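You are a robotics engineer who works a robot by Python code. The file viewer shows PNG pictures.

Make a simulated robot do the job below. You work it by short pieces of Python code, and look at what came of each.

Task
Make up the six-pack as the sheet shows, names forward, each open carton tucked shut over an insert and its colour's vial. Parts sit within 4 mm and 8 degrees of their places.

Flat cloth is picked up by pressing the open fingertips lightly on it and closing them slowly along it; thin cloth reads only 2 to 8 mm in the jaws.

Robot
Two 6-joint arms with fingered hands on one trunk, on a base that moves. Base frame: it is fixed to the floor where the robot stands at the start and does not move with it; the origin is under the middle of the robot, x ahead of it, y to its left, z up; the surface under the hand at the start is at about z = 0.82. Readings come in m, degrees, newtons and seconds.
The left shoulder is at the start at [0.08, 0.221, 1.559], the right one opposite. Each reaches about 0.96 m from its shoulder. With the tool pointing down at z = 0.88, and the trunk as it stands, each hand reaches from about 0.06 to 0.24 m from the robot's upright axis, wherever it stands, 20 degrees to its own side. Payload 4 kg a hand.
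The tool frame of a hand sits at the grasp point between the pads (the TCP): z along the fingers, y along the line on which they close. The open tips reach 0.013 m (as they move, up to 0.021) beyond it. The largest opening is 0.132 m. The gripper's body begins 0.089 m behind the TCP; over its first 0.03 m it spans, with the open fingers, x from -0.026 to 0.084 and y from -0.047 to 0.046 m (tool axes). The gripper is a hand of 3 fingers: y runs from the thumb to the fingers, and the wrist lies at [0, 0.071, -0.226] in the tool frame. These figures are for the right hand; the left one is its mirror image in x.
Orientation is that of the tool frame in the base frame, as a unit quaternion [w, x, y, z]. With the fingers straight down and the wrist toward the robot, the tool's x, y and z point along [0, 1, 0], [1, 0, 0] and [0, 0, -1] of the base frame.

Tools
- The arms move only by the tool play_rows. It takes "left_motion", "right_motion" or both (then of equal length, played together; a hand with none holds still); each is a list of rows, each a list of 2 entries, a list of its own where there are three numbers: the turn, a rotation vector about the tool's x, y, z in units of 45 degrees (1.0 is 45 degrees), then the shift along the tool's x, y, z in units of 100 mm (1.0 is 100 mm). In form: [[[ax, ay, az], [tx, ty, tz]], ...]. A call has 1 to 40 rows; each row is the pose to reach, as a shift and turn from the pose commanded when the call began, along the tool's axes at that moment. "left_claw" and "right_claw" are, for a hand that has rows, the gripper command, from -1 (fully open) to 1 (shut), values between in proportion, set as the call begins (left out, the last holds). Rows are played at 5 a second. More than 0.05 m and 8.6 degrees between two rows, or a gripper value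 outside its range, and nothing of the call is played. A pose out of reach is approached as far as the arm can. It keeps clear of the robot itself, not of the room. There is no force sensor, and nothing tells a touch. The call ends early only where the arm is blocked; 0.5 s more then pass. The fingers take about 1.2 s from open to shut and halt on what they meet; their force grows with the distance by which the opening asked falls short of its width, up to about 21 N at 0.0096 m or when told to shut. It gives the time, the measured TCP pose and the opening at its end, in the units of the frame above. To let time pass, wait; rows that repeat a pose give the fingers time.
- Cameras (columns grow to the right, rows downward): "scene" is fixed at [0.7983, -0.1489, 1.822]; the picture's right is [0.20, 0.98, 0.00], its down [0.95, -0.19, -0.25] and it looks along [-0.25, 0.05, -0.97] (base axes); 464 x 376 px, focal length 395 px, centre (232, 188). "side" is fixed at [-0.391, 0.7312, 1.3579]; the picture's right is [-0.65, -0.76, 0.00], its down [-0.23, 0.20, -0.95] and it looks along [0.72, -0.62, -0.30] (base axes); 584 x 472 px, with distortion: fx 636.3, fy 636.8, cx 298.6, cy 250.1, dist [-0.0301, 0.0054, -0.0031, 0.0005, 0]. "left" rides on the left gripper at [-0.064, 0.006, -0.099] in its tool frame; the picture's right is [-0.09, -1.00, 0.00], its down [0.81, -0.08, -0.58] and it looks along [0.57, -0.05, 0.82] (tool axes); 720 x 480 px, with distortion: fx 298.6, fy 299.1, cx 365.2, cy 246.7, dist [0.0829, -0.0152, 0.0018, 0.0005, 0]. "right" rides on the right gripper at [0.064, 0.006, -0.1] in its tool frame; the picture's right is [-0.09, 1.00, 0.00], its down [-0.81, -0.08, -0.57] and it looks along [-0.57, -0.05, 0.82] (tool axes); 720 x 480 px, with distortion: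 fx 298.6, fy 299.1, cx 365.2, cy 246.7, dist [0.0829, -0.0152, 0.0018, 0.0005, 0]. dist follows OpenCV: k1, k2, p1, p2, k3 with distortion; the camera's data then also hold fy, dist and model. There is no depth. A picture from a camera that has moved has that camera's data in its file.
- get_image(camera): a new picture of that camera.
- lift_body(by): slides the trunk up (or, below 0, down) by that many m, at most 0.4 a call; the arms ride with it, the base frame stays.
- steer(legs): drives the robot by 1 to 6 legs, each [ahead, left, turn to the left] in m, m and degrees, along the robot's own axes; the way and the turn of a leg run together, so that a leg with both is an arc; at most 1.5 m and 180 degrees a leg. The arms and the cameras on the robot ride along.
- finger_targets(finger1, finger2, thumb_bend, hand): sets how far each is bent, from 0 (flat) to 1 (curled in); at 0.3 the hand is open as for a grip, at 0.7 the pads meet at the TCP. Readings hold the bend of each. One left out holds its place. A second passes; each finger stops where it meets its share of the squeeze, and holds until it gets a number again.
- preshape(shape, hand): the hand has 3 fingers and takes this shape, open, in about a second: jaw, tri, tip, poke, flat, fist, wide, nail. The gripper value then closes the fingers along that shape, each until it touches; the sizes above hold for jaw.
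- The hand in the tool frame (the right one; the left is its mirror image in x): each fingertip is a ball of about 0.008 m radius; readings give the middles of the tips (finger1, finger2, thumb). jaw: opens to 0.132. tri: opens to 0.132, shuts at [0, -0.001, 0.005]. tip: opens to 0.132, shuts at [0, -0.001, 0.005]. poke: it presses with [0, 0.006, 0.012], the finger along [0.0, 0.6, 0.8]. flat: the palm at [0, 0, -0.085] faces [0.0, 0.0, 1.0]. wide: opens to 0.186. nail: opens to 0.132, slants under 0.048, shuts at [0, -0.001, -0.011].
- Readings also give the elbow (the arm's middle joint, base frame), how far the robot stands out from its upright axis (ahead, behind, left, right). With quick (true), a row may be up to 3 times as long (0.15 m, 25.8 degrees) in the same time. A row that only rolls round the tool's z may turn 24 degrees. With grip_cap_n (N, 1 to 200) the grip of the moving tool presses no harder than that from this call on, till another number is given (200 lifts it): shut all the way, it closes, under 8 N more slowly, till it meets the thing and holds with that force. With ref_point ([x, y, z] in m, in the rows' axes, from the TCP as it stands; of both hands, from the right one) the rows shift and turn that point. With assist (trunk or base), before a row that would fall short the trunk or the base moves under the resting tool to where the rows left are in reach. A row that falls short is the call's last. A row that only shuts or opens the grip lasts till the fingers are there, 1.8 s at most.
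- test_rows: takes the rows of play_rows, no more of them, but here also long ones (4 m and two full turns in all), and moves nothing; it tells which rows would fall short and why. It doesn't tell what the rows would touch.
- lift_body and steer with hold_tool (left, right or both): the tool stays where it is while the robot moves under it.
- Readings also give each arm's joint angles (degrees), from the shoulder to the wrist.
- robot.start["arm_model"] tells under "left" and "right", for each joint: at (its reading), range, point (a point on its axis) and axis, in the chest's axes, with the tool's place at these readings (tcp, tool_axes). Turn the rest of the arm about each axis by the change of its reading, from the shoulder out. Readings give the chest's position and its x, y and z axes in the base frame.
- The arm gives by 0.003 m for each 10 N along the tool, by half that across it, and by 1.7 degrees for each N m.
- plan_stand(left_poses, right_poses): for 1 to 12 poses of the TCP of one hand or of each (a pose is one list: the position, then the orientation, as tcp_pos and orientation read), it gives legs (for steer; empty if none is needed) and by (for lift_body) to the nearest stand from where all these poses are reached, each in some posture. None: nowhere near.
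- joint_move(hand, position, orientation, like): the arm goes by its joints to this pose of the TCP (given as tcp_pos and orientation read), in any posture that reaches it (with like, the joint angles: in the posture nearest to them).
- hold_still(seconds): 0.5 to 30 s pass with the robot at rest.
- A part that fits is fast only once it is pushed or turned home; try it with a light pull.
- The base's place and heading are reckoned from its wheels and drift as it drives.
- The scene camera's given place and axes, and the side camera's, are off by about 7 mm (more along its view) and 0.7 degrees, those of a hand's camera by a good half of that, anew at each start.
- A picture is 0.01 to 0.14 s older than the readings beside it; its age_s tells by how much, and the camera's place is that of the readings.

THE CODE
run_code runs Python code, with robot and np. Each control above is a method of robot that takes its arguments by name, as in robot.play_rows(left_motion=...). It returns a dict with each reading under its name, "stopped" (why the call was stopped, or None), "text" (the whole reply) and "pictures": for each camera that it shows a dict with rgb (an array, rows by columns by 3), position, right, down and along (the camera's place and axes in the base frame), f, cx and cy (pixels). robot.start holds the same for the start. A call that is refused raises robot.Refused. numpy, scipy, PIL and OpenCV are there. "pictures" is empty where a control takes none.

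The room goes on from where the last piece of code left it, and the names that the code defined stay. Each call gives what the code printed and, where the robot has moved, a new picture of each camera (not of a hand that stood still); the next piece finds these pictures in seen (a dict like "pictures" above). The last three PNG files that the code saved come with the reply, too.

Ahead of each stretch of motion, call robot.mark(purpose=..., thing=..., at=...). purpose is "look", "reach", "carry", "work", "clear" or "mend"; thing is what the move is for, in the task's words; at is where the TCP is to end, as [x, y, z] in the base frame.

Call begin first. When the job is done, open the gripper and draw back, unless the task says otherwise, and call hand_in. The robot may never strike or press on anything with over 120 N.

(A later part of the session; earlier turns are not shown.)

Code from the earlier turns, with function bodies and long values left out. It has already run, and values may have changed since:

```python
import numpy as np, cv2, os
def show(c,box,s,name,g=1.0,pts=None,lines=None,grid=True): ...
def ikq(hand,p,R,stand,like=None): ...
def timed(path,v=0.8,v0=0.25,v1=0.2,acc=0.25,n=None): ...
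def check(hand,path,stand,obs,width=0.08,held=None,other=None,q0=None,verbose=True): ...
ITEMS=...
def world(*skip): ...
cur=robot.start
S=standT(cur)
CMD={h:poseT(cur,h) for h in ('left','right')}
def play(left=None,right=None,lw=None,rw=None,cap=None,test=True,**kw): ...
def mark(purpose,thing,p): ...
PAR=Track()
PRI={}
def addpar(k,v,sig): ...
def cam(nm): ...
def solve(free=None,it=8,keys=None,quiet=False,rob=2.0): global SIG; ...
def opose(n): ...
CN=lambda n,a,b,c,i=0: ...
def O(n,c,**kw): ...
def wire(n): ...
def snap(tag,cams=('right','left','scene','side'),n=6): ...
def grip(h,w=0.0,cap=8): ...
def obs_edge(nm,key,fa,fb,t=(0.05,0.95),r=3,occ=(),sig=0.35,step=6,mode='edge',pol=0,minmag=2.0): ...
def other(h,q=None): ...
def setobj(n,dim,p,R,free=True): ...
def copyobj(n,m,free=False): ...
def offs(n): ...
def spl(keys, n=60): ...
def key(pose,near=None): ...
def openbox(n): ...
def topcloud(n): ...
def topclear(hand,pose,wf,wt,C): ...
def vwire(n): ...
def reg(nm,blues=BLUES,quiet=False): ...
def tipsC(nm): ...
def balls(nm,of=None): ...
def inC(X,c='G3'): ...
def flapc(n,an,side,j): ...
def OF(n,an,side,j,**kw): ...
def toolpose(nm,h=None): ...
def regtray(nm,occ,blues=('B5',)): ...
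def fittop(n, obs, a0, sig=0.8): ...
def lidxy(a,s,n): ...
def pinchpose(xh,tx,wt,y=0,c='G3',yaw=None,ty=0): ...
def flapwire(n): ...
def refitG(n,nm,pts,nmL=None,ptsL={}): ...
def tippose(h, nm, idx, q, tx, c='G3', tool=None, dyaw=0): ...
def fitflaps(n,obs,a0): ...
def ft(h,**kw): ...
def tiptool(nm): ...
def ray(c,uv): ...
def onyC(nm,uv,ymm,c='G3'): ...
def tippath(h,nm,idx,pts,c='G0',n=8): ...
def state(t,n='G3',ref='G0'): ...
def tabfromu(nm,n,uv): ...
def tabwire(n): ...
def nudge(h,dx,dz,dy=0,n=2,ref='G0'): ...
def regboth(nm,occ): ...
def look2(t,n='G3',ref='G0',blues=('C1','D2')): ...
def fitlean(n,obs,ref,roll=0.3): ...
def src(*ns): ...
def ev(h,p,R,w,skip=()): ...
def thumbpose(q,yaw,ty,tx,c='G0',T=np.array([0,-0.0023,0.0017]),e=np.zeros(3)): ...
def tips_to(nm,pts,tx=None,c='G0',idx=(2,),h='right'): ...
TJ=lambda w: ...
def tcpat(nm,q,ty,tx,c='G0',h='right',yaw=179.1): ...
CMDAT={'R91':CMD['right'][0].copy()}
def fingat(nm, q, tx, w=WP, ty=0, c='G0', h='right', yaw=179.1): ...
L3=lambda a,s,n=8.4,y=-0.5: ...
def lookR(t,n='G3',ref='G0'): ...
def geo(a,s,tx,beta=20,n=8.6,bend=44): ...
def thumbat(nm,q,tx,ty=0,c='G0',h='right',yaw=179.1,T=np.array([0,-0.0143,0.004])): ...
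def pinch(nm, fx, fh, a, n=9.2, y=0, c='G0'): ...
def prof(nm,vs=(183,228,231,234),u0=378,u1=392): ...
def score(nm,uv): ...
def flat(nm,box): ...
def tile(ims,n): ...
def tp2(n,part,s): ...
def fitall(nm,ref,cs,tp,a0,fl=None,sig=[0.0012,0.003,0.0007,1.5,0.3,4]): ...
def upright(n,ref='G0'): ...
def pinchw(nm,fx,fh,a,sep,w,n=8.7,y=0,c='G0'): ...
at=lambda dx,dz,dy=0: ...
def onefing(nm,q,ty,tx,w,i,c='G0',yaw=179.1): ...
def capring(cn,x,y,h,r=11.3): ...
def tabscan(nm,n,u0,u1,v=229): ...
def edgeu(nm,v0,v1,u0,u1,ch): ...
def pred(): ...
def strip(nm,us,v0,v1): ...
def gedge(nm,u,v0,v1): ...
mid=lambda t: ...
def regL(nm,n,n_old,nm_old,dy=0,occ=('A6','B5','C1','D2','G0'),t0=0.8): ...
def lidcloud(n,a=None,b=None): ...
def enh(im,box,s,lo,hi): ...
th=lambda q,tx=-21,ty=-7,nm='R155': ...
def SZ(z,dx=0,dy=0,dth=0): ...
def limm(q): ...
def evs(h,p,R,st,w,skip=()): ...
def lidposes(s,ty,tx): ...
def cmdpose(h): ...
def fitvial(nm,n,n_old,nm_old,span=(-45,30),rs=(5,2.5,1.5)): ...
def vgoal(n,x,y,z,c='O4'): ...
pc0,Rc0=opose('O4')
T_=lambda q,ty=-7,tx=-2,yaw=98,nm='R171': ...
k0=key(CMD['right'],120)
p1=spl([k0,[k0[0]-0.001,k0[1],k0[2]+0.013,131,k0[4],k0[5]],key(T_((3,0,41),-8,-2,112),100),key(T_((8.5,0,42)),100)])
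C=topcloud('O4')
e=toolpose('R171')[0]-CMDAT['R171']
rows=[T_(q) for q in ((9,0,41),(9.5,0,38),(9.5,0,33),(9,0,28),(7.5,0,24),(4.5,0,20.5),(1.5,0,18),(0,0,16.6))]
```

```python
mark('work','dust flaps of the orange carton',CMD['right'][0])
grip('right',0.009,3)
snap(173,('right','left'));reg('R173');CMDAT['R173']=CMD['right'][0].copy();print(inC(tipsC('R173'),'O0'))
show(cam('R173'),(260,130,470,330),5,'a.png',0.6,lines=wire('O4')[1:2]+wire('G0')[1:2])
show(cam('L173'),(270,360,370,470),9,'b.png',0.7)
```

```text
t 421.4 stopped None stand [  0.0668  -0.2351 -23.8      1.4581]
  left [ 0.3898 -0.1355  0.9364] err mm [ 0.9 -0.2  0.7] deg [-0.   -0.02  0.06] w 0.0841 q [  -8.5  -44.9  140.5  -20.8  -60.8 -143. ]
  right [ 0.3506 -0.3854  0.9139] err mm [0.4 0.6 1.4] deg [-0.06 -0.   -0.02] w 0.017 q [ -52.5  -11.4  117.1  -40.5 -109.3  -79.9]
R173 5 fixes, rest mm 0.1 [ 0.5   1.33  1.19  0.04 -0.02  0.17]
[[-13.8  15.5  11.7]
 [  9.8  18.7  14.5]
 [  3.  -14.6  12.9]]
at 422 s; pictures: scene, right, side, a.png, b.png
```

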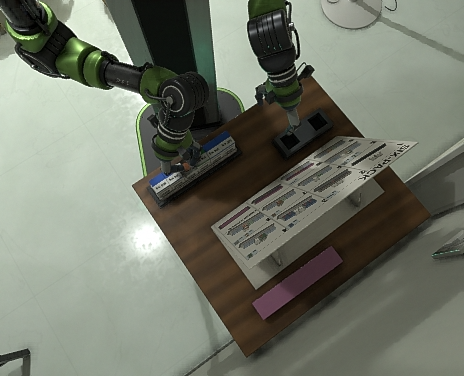

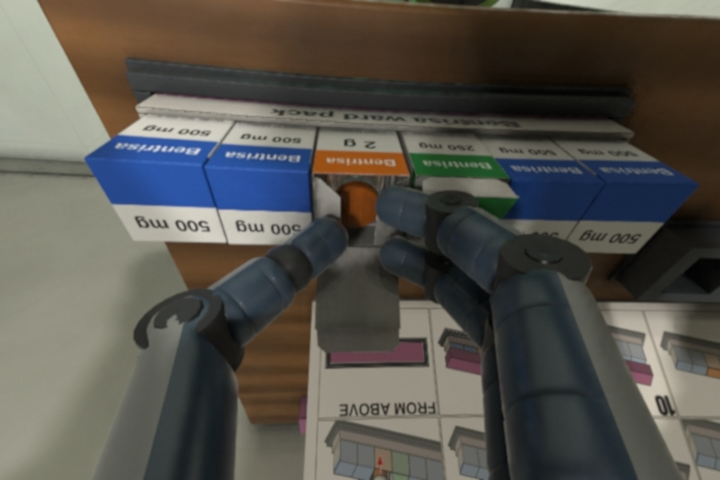

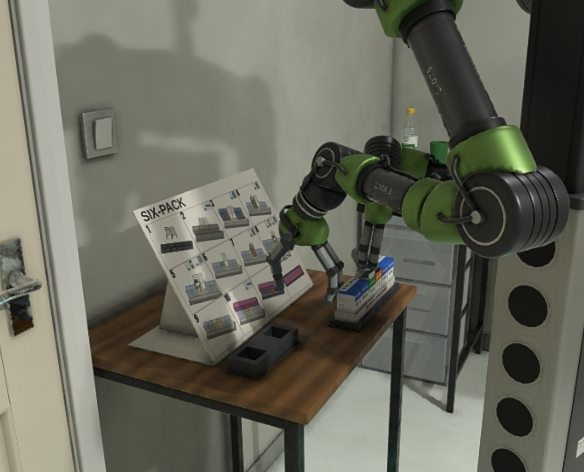

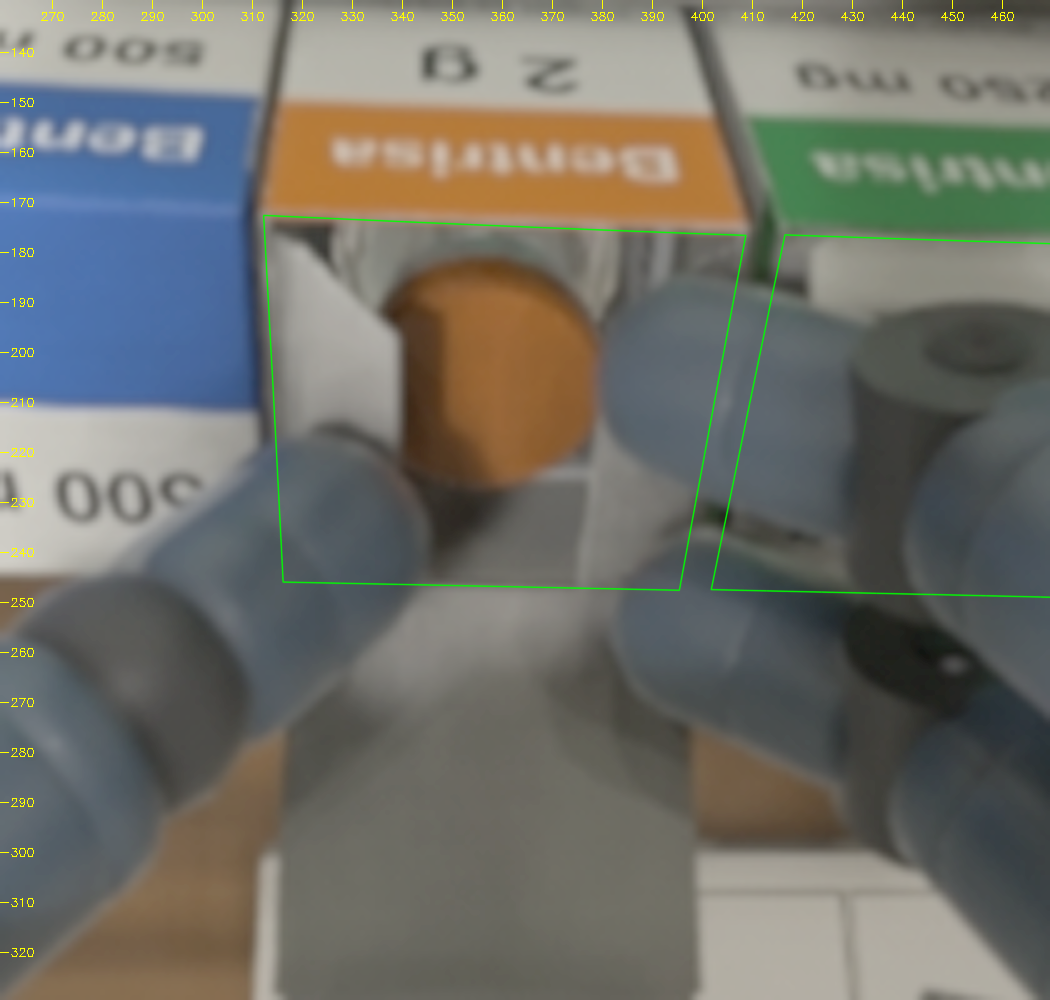

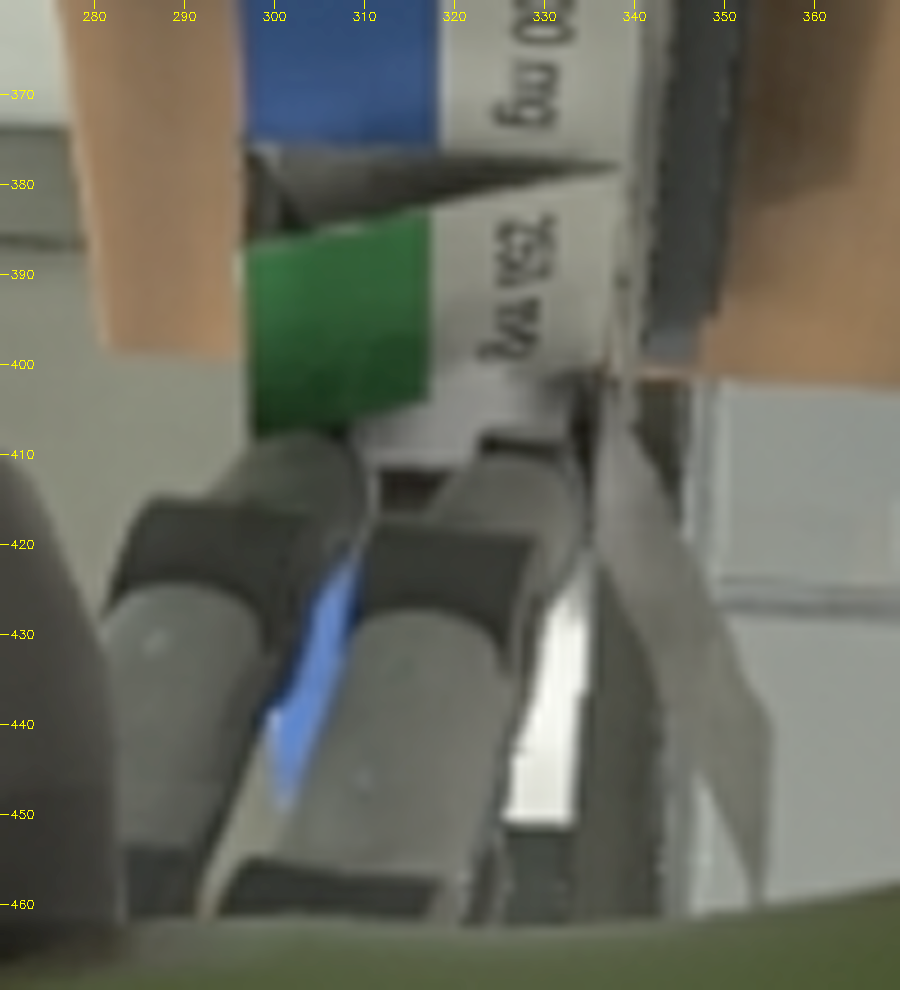

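```python
print(PAR['flap'])
pp_=nudge('right',0.5,-2.0,-0.5,n=2,ref='O0')
play(right=pp_+[pp_[-1]])
snap(174,('right',));reg('R174');CMDAT['R174']=CMD['right'][0].copy();print(inC(tipsC('R174'),'O0'))
copyobj('o174','O4');addpar('a_o174',[119,29,20,20],30)
show(cam('R174'),(290,150,430,280),7,'a.png',0.6,lines=wire('O4')[1:2]+[[flapc('o174','a_o174',s,-1),flapc('o174','a_o174',s,1)] for s in (-1,1)])
n=fitall('R172','O0',{(-1,-1,1):(312.3,171.3),(-1,1,1):(410,175.3),(1,-1,1):(318,245.5),(1,1,1):(397.5,246.5)},{('c',-1):(315.3,328),('c',1):(400.3,327)},[119,29],sig=[0.001,0.002,0.0004,1.5,0.3,1])
show(cam('R172'),(290,230,430,370),7,'b.png',0.6,lines=tabwire(n))
```

```text
[ 0.0185  0.0125  0.0143 -0.0127]
t 423.9 stopped None stand [  0.0668  -0.2351 -23.8      1.4581]
  left [ 0.3898 -0.1354  0.9364] err mm [ 0.9 -0.1  0.7] deg [-0.   -0.02  0.06] w 0.0841 q [  -8.5  -44.9  140.5  -20.8  -60.8 -143. ]
  right [ 0.3516 -0.3862  0.9108] err mm [0.9 0.4 0.3] deg [-0.06 -0.   -0.02] w 0.0088 q [ -52.2  -11.4  116.8  -40.4 -108.9  -79.8]
R174 6 fixes, rest mm 0.1 [-0.27  1.29 -0.09  0.03 -0.04  0.22]
[[-12.5   9.6   9.1]
 [ 11.2  12.1  11.9]
 [  2.6 -10.6  10.8]]
cost 3 blocks 6 bad []
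R172 angles [122.  29.  30.  30.] [ 2.8 30.  30.  30. ] lean -0.1 rim [-0.2  0.6  0.1] tip [39.5  0.  43.1] balls [[-16.7, 37.6, 13.2], [7.1, 40.7, 14.7], [7.0, -40.2, 10.9]]
at 424 s; pictures: scene, right, side, a.png, b.png
```

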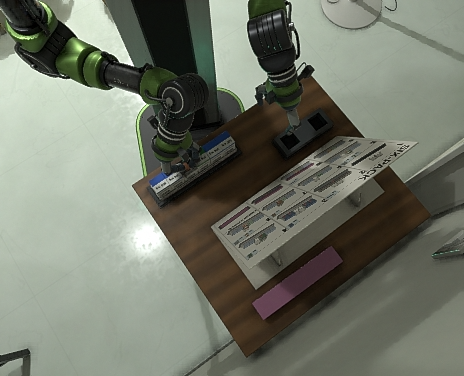

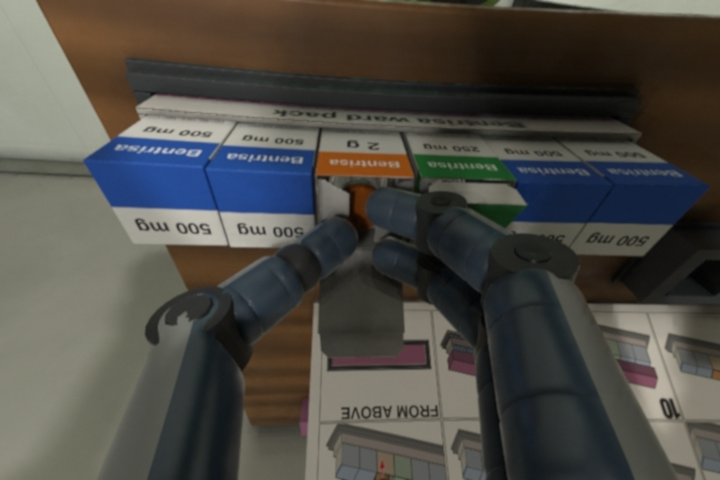

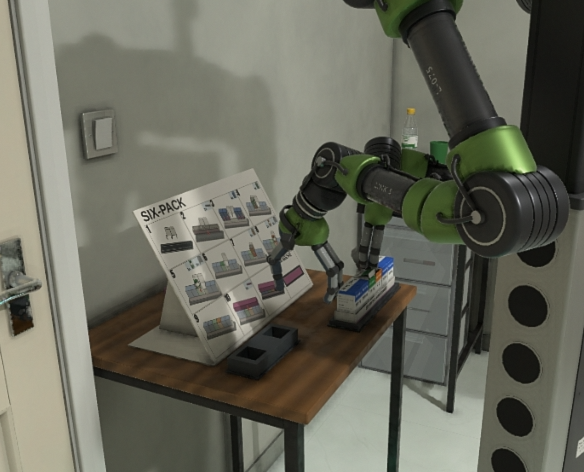

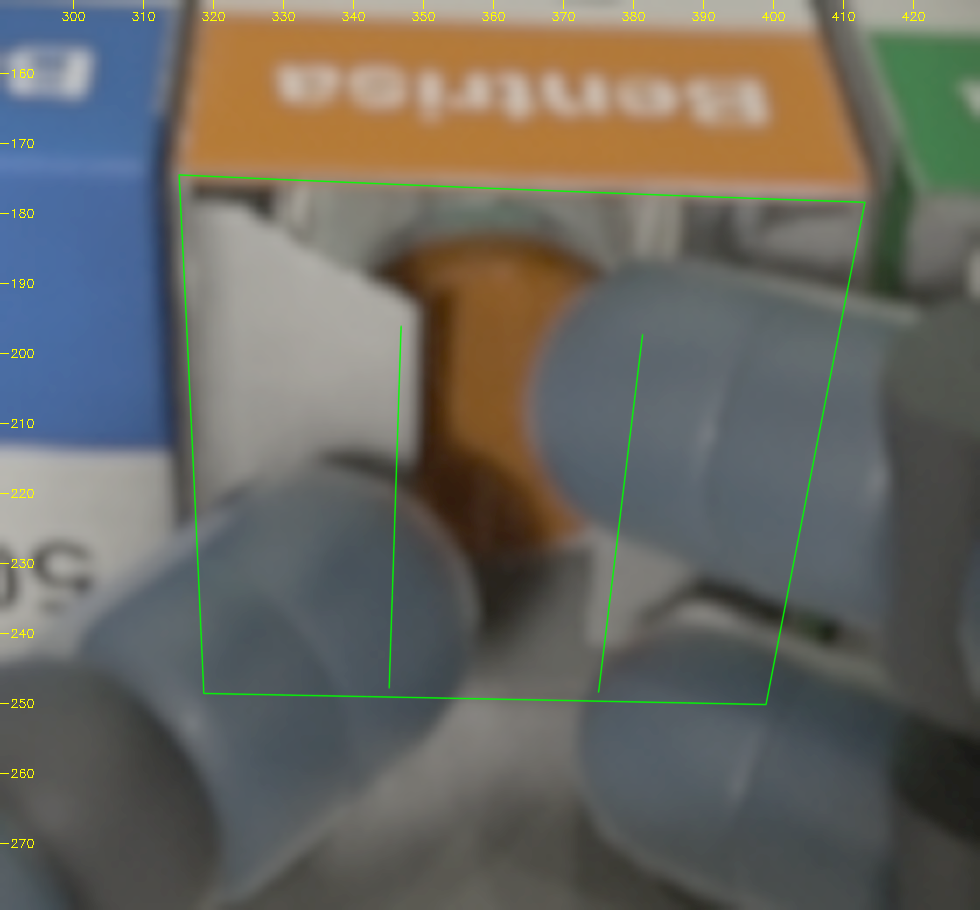

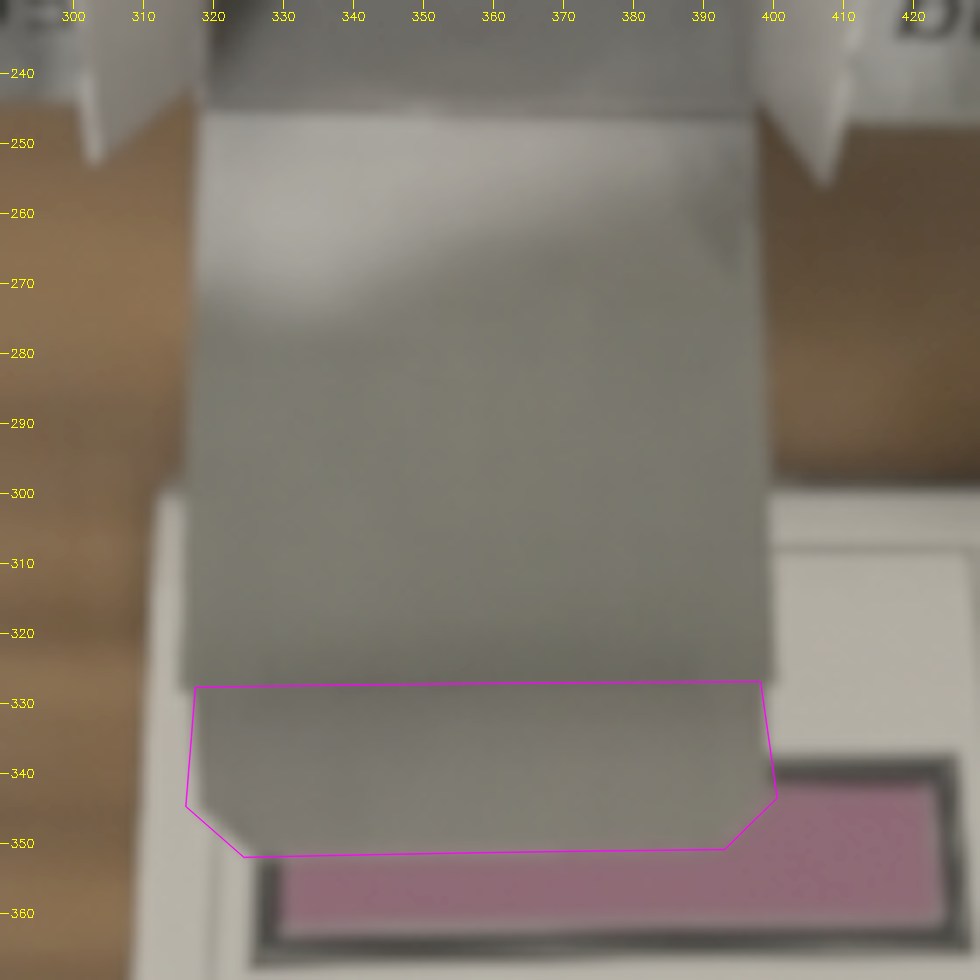

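```python
upright('fR172','O0');PAR['a_O4'][:2]=[121,29];copyobj('O4','O0')
WT=0.07;TT=np.array([0,-(WT/2+0.0092),0.004])
th=lambda q,tx=12,nm='R174',yaw=179.1,ty=0:thumbat(nm,q,tx,ty,c='O0',yaw=yaw,T=TT)
k0=key(CMD['right'],120)
p1=spl([k0,[k0[0]-0.0005,k0[1],k0[2]+0.014,100,-7,-2],[k0[0],k0[1],k0[2]+0.034,108,-7,-1]])
gE=th((53,0,42));kE=key(gE,180)
p2=spl([key(p1[-1],100),[k0[0]+0.004,k0[1],0.961,130,-5,2],[kE[0],kE[1],0.957,165,-1,8],key(th((54,0,52)),180),kE])
C={'lid':lidcloud('O4'),'green':lidcloud('G5',46,99)};e=toolpose('R174')[0]-CMDAT['R174']
print([tuple(topclear('right',(g[0]+e,g[1]),0.043,0.044,C).values()) for g in p2[::5]+p2[-1:]])
check('right',p2,S,world('O4_lid','O4_flaps','G3_lid'),WT,other=other('right'))
mark('reach','tab of the orange carton',gE[0])
play(right=timed(p1,v=0.6,v0=0.15,v1=0.5))
play(right=timed(p2,v=0.95,v0=0.5,v1=0.12),rw=WT)
snap(175,('right','left'));regboth('R175',['O4']);CMDAT['R175']=CMD['right'][0].copy();print(inC(tipsC('R175'),'O0'))
show(cam('R175'),(220,110,480,350),4.4,'a.png',0.6,lines=wire('O4')[1:2]+tabwire('O4')+balls('R175')[2:])
show(cam('L175'),(270,360,380,470),9,'b.png',0.7)
```

```text
[(26.5, 12.1), (23.5, 17.4), (22.3, 22.5), (21.6, 25.5), (19.7, 25.7), (17.7, 25.6), (16.2, 25.5), (15.5, 25.2), (15.6, 24.8), (16.3, 24.1), (15.2, 21.8), (10.8, 18.4), (6.2, 14.9)]
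right len 8.6 qmin [ -53.  -27.  124.  -42. -107. -150.] qmax [-48. -13. 131. -24. -55. -91.] near {'B5': (0.019, 59, 14), 'G3_body': (0.019, 59, 19), 'O4_body': (0.018, 59, 19)}
t 425.1 stopped None stand [  0.0668  -0.2351 -23.8      1.4581]
  left [ 0.3898 -0.1354  0.9364] err mm [ 0.9 -0.1  0.7] deg [-0.   -0.02  0.06] w 0.0841 q [  -8.5  -44.9  140.5  -20.8  -60.8 -143. ]
  right [ 0.3502 -0.386   0.9436] err mm [-0.4  0.5 -0.9] deg [-0.22  0.11 -0.05] w 0.0086 q [ -52.7  -12.2  122.9  -41.8 -107.2  -91. ]
t 428.1 stopped None stand [  0.0668  -0.2351 -23.8      1.4581]
  left [ 0.3896 -0.1356  0.9365] err mm [ 0.7 -0.3  0.8] deg [-0.   -0.02  0.06] w 0.0841 q [  -8.5  -44.9  140.5  -20.8  -60.8 -143. ]
  right [ 0.3598 -0.3832  0.9316] err mm [ 0.8  2.2 -0.4] deg [ 0.24  0.02 -0.26] w 0.07 q [ -48.4  -25.5  127.5  -24.1  -55.4 -149.3]
cost 31 blocks 6 bad [(('R175', ('T', 'B', 1, None)), array([-3.2,  3.4]))]
R175 [-0.42  0.62  0.42  0.04 -0.02  0.07]
[[-32.9 -10.2  21.5]
 [-32.8  13.8  21.5]
 [ 52.8   1.2  40. ]]
at 428 s; pictures: scene, right, side, a.png, b.png
```

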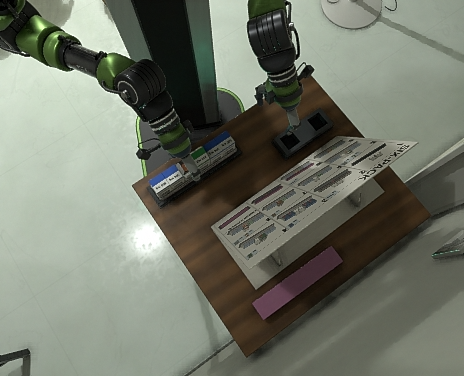

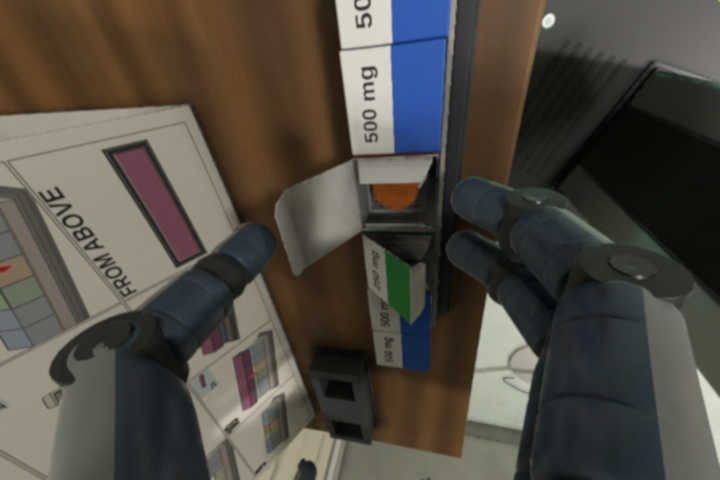

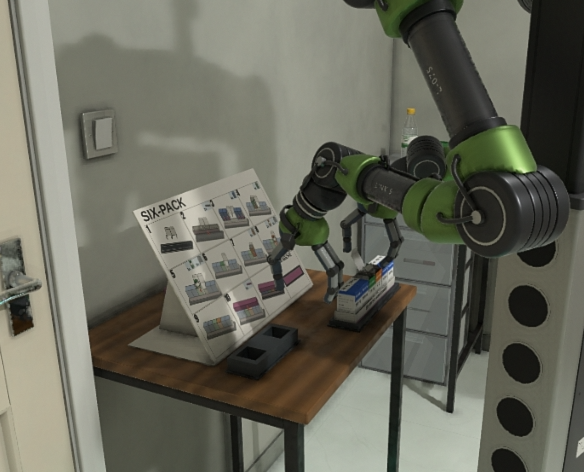

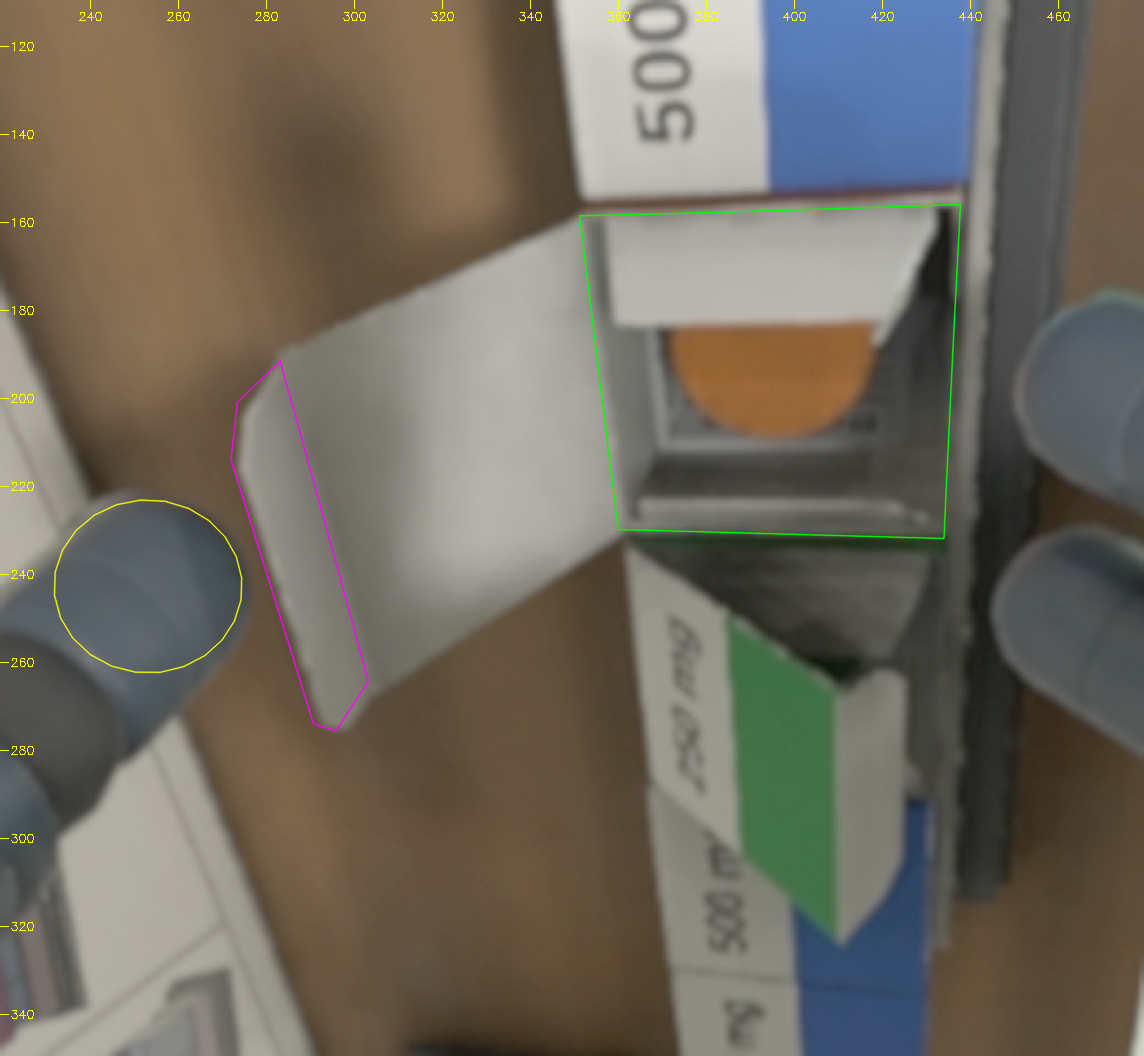

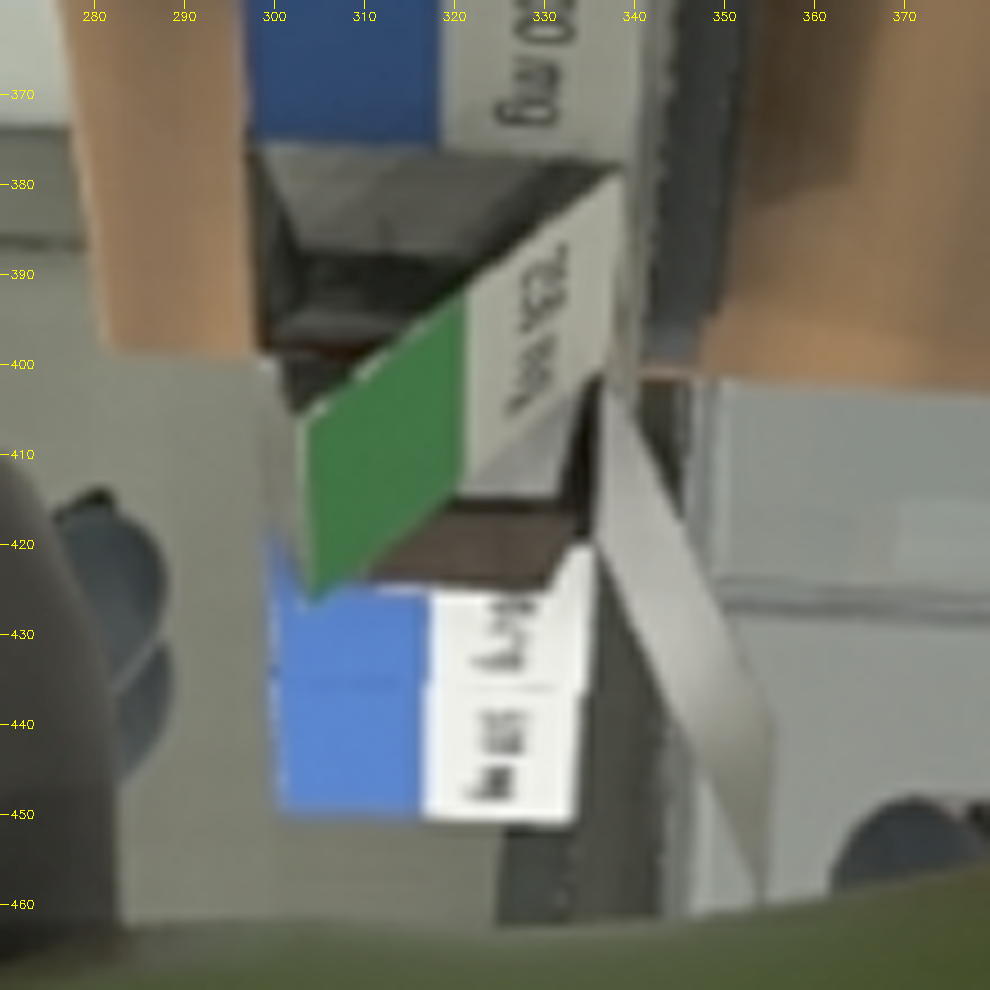

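```python
import inspect
def where_(n):
    f=globals()[n]
    return f.__code__.co_filename, f.__code__.co_firstlineno
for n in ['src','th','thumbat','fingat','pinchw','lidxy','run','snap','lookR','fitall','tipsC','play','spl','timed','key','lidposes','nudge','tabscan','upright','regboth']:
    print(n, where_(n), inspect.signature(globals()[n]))
```

```text
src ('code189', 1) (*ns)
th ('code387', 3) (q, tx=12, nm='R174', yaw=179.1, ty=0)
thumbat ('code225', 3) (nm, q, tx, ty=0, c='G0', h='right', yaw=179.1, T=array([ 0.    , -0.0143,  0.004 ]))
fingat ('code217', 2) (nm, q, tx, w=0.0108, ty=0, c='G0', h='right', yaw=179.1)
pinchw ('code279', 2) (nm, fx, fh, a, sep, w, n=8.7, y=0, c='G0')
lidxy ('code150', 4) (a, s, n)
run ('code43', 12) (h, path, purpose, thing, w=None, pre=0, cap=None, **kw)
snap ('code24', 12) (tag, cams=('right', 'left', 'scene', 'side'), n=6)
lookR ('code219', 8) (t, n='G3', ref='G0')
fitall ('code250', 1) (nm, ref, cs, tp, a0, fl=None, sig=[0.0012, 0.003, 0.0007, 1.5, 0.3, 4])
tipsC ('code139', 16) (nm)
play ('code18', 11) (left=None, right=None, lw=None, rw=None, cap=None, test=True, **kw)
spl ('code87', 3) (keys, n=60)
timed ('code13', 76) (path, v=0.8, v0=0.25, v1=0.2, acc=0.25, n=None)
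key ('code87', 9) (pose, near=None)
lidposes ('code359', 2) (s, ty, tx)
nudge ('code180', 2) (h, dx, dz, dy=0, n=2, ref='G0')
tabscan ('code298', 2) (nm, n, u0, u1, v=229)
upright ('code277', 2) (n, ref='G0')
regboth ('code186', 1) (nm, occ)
at 428 s; pictures: none, as the robot has not moved
```

```python
snap(176,('right','left','side'));regboth('R176',['O4']);CMDAT['R176']=CMD['right'][0].copy();print(inC(tipsC('R176'),'O0'),PAR['a_O4'])
show(cam('R176'),(220,110,480,350),4.0,'a.png',0.6,lines=wire('O4')[1:2]+tabwire('O4')+balls('R176')[2:])
show(cam('R176'),(0,0,720,480),1.5,'c.png',0.7)
show(cam('L176'),(270,360,380,470),9,'b.png',0.7)
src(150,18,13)
```

```text
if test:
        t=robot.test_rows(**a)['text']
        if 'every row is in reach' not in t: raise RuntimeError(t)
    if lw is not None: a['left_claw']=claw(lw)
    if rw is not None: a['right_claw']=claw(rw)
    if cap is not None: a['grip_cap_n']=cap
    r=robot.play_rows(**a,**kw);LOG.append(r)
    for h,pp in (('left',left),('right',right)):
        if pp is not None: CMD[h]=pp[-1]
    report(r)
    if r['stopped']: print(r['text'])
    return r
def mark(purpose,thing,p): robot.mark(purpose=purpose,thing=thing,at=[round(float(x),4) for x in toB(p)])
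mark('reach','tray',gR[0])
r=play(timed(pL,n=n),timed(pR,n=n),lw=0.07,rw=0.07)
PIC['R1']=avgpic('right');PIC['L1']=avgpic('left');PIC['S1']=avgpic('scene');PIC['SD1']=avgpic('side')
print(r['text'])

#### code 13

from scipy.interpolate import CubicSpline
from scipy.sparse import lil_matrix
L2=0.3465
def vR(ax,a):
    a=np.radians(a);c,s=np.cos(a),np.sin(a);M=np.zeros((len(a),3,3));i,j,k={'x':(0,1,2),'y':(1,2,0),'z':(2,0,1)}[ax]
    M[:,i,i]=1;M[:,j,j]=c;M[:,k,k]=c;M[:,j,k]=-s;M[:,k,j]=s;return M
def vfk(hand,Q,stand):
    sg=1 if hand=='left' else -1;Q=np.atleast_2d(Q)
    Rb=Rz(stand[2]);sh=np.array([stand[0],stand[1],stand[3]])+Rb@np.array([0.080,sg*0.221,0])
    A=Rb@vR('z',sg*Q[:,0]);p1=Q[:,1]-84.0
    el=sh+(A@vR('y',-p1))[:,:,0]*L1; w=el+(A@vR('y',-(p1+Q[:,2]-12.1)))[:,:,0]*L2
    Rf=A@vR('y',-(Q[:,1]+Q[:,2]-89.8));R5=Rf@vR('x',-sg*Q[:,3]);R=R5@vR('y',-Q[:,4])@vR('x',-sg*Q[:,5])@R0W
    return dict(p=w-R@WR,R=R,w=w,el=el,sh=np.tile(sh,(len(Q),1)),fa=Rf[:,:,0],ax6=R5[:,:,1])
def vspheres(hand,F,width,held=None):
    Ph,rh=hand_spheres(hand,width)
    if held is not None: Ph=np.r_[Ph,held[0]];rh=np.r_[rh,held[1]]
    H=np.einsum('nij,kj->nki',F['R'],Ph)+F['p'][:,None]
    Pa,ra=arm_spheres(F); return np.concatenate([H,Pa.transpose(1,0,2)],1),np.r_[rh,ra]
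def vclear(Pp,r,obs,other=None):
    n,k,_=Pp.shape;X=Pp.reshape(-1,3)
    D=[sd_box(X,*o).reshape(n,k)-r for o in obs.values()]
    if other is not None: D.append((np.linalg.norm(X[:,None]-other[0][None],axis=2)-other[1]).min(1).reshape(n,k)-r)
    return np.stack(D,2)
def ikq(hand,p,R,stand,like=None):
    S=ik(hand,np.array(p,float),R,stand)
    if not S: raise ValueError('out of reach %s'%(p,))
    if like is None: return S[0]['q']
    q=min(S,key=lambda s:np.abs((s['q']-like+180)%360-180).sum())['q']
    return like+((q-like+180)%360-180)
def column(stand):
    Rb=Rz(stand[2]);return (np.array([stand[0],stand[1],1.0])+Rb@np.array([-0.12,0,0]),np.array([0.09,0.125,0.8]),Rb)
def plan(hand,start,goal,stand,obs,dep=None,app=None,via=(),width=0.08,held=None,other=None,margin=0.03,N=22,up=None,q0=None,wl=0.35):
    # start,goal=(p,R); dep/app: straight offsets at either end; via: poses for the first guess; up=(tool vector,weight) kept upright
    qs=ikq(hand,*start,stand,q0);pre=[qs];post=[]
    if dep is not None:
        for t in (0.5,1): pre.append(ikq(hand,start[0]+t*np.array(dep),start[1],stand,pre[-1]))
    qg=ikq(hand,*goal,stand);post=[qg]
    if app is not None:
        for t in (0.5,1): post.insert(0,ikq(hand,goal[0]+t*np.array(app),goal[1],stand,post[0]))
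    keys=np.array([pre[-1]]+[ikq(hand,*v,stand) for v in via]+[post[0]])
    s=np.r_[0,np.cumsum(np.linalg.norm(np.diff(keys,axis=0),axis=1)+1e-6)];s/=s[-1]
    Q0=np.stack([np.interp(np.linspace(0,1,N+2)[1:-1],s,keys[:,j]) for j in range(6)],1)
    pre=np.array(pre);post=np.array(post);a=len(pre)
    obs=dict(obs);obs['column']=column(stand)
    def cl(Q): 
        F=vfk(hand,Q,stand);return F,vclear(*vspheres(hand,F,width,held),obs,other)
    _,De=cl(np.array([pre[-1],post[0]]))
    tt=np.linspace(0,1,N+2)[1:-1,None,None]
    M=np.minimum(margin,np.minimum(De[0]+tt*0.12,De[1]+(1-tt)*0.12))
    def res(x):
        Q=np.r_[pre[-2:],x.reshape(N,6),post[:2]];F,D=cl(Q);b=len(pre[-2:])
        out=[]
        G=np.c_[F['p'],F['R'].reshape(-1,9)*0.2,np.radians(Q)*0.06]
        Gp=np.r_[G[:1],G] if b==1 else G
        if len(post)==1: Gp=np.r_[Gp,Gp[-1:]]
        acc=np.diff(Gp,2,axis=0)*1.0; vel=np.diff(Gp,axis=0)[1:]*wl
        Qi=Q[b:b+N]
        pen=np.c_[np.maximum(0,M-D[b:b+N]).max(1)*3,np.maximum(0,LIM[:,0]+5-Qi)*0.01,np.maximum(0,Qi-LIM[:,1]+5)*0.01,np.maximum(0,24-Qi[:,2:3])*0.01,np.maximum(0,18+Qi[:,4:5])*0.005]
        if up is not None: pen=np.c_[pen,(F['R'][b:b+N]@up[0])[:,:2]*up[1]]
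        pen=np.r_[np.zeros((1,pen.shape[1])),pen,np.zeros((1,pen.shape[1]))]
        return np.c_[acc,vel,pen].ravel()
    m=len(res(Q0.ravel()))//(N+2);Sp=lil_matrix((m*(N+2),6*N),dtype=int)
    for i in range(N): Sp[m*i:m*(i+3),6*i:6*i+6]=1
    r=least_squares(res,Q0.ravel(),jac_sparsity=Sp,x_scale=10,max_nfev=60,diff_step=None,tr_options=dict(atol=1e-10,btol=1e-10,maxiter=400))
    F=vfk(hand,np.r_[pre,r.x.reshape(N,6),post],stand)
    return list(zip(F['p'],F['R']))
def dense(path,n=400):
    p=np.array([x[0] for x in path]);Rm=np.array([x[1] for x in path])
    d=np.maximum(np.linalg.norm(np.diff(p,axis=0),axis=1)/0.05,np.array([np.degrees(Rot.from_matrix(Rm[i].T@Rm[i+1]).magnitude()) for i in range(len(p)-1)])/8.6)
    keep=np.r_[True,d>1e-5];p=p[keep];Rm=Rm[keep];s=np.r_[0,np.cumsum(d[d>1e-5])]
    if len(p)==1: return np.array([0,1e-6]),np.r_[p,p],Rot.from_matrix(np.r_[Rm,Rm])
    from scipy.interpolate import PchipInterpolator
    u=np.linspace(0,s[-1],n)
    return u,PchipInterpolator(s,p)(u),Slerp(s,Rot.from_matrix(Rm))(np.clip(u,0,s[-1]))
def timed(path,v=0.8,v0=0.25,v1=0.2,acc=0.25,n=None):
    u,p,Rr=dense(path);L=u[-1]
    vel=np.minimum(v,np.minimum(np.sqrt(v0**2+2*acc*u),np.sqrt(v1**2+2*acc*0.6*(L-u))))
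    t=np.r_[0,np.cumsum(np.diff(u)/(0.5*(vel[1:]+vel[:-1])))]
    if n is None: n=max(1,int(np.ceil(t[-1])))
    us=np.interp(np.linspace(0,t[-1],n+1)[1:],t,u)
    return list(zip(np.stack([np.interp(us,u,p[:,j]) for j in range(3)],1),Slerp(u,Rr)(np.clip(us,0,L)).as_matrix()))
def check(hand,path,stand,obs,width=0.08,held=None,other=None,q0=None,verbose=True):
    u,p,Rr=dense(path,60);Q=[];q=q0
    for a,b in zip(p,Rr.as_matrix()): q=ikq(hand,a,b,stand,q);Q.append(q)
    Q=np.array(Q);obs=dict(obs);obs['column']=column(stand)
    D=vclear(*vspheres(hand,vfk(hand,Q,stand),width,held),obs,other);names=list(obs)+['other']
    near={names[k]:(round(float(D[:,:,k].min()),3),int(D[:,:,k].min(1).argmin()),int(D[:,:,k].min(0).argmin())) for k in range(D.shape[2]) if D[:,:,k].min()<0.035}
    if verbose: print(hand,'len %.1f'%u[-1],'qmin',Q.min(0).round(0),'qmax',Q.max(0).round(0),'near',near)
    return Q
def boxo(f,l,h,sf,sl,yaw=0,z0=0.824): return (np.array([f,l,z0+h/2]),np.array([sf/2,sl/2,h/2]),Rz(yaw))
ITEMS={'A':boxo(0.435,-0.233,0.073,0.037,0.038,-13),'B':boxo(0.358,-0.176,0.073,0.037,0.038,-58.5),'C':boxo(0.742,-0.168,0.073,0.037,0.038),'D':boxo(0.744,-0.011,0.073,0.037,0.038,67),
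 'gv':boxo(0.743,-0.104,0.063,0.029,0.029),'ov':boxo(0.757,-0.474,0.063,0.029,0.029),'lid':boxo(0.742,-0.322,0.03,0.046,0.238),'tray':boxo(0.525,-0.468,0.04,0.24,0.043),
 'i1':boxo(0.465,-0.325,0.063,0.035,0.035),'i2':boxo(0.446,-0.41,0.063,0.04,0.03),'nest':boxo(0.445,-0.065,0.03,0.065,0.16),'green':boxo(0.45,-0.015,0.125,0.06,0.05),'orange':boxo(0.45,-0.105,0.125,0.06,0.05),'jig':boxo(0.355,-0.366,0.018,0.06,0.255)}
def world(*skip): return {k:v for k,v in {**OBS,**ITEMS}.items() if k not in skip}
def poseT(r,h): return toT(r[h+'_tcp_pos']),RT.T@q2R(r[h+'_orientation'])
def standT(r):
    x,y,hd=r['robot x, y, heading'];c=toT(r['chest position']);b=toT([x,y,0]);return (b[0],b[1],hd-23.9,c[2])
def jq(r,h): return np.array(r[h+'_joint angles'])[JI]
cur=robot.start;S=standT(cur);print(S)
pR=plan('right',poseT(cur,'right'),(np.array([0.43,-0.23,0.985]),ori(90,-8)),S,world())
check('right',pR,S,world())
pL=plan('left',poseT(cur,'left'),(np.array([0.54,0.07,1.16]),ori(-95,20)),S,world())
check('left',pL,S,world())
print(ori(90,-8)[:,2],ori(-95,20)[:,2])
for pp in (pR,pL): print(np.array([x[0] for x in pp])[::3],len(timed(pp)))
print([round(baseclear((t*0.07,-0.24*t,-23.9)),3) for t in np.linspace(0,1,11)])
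at 428 s; pictures: a.png, c.png, b.png
```

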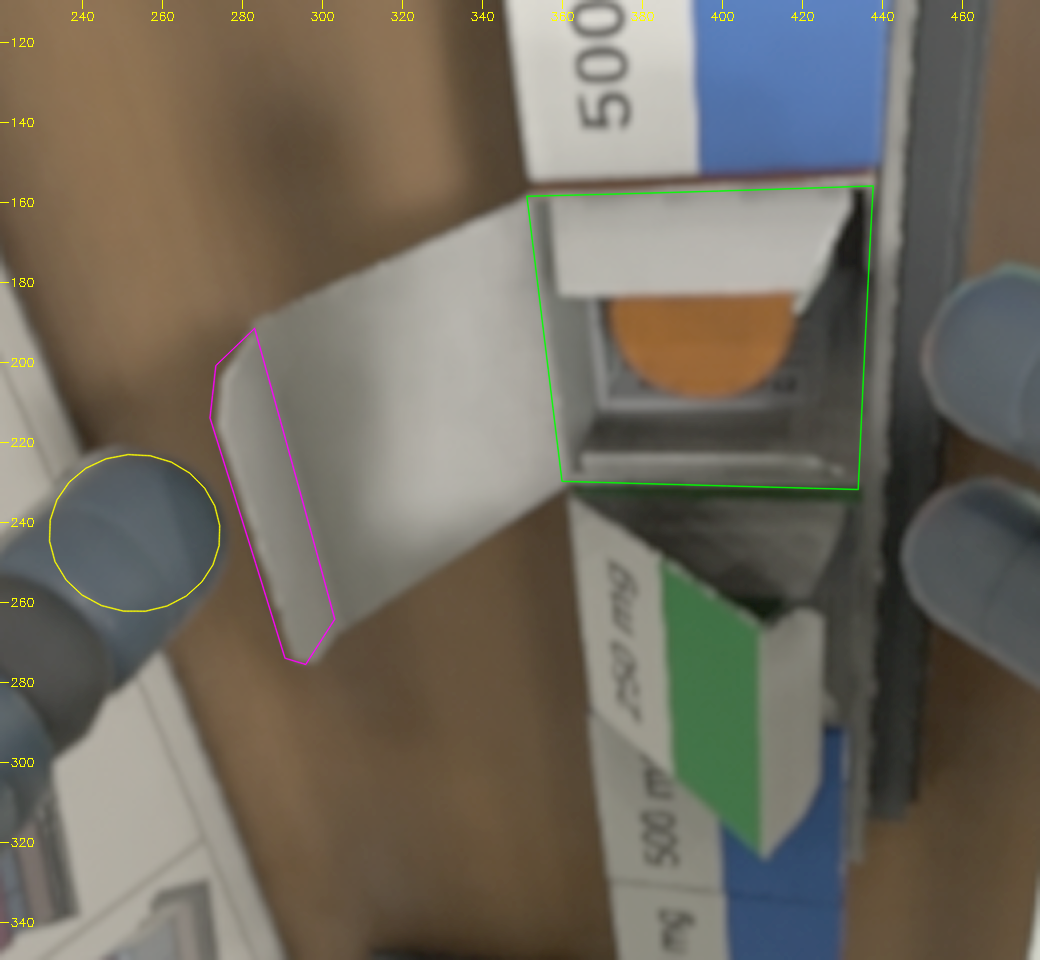

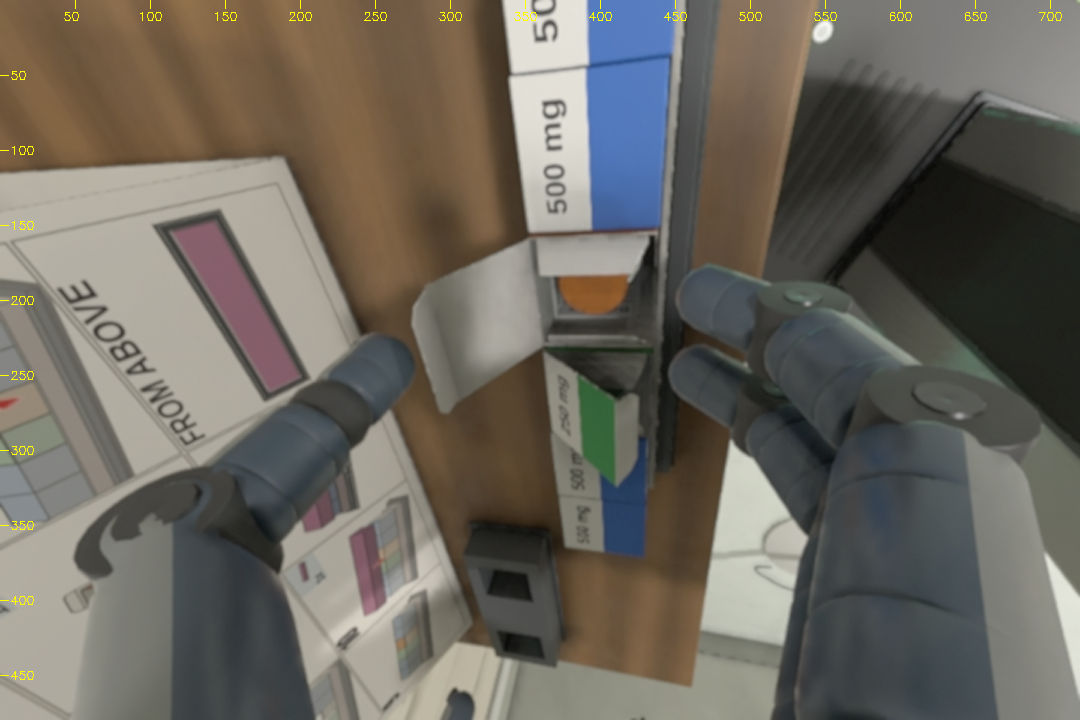

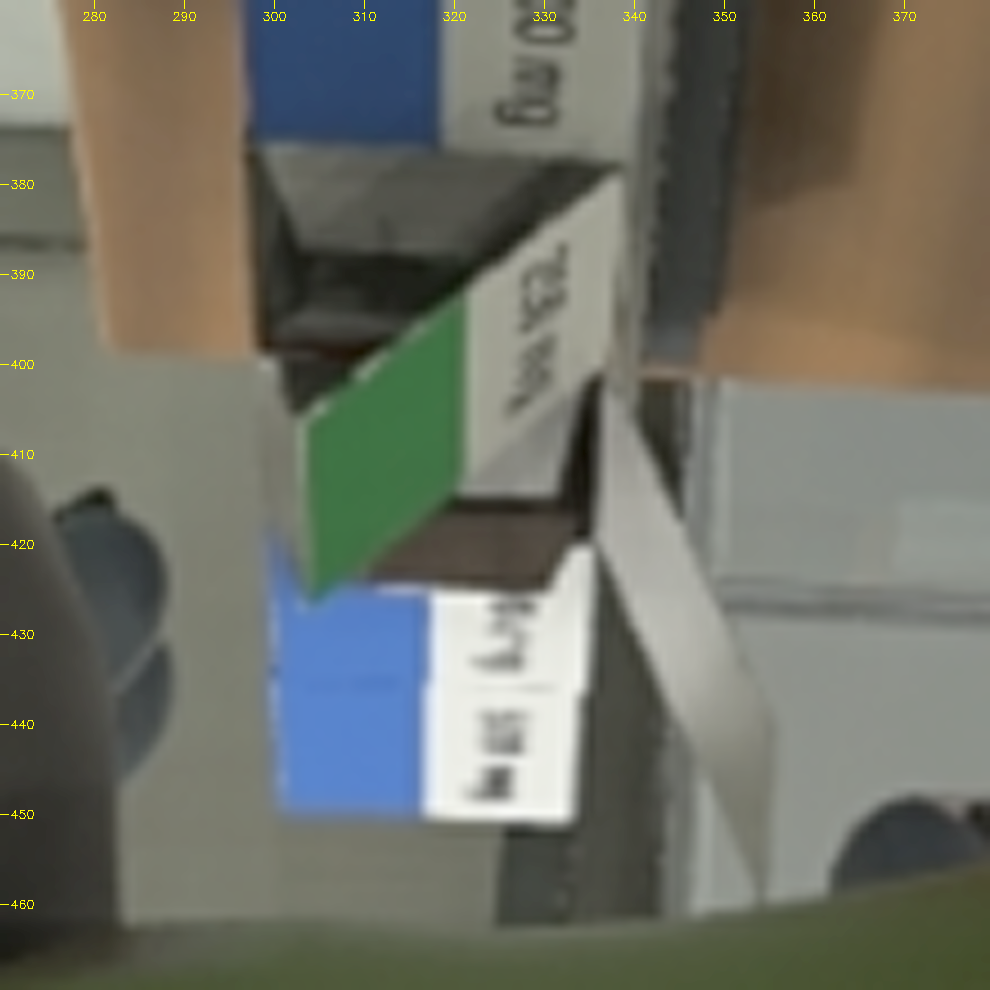

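```python
g=[th(q,nm='R176') for q in ((49.5,0,39.5),(47.2,0,40.6),(43.5,0,43.3),(38.3,0,44.5),(35.1,0,44.1))]
mark('work','tab of the orange carton',g[-1][0])
play(right=g,cap=3)
snap(177,('right','left'),n=8);regboth('R177',['O4']);CMDAT['R177']=CMD['right'][0].copy();print(inC(tipsC('R177'),'O0'))
show(cam('R177'),(240,130,460,330),5,'a.png',0.6,lines=wire('O4')[1:2]+balls('R177')[2:])
show(cam('L177'),(280,370,380,480),9,'b.png',0.7)
```

```text
t 429.4 stopped None stand [  0.0668  -0.2351 -23.8      1.4581]
  left [ 0.3895 -0.1356  0.9365] err mm [ 0.6 -0.3  0.8] deg [-0.   -0.02  0.06] w 0.0841 q [  -8.5  -44.9  140.5  -20.8  -60.8 -143. ]
  right [ 0.3425 -0.386   0.9351] err mm [ 1.1  0.6 -0.5] deg [ 0.18  0.12 -0.27] w 0.0701 q [ -50.   -28.3  130.   -25.5  -55.8 -147.4]
cost 38 blocks 5 bad [(('R177', ('B5', 'ty', 1)), 2.0)]
R177 [-0.84  0.43 -0.09  0.01 -0.    0.03]
[[-50.8 -12.9  26.2]
 [-50.7  11.1  26.1]
 [ 34.9  -1.6  44.5]]
at 429 s; pictures: scene, right, side, a.png, b.png
```

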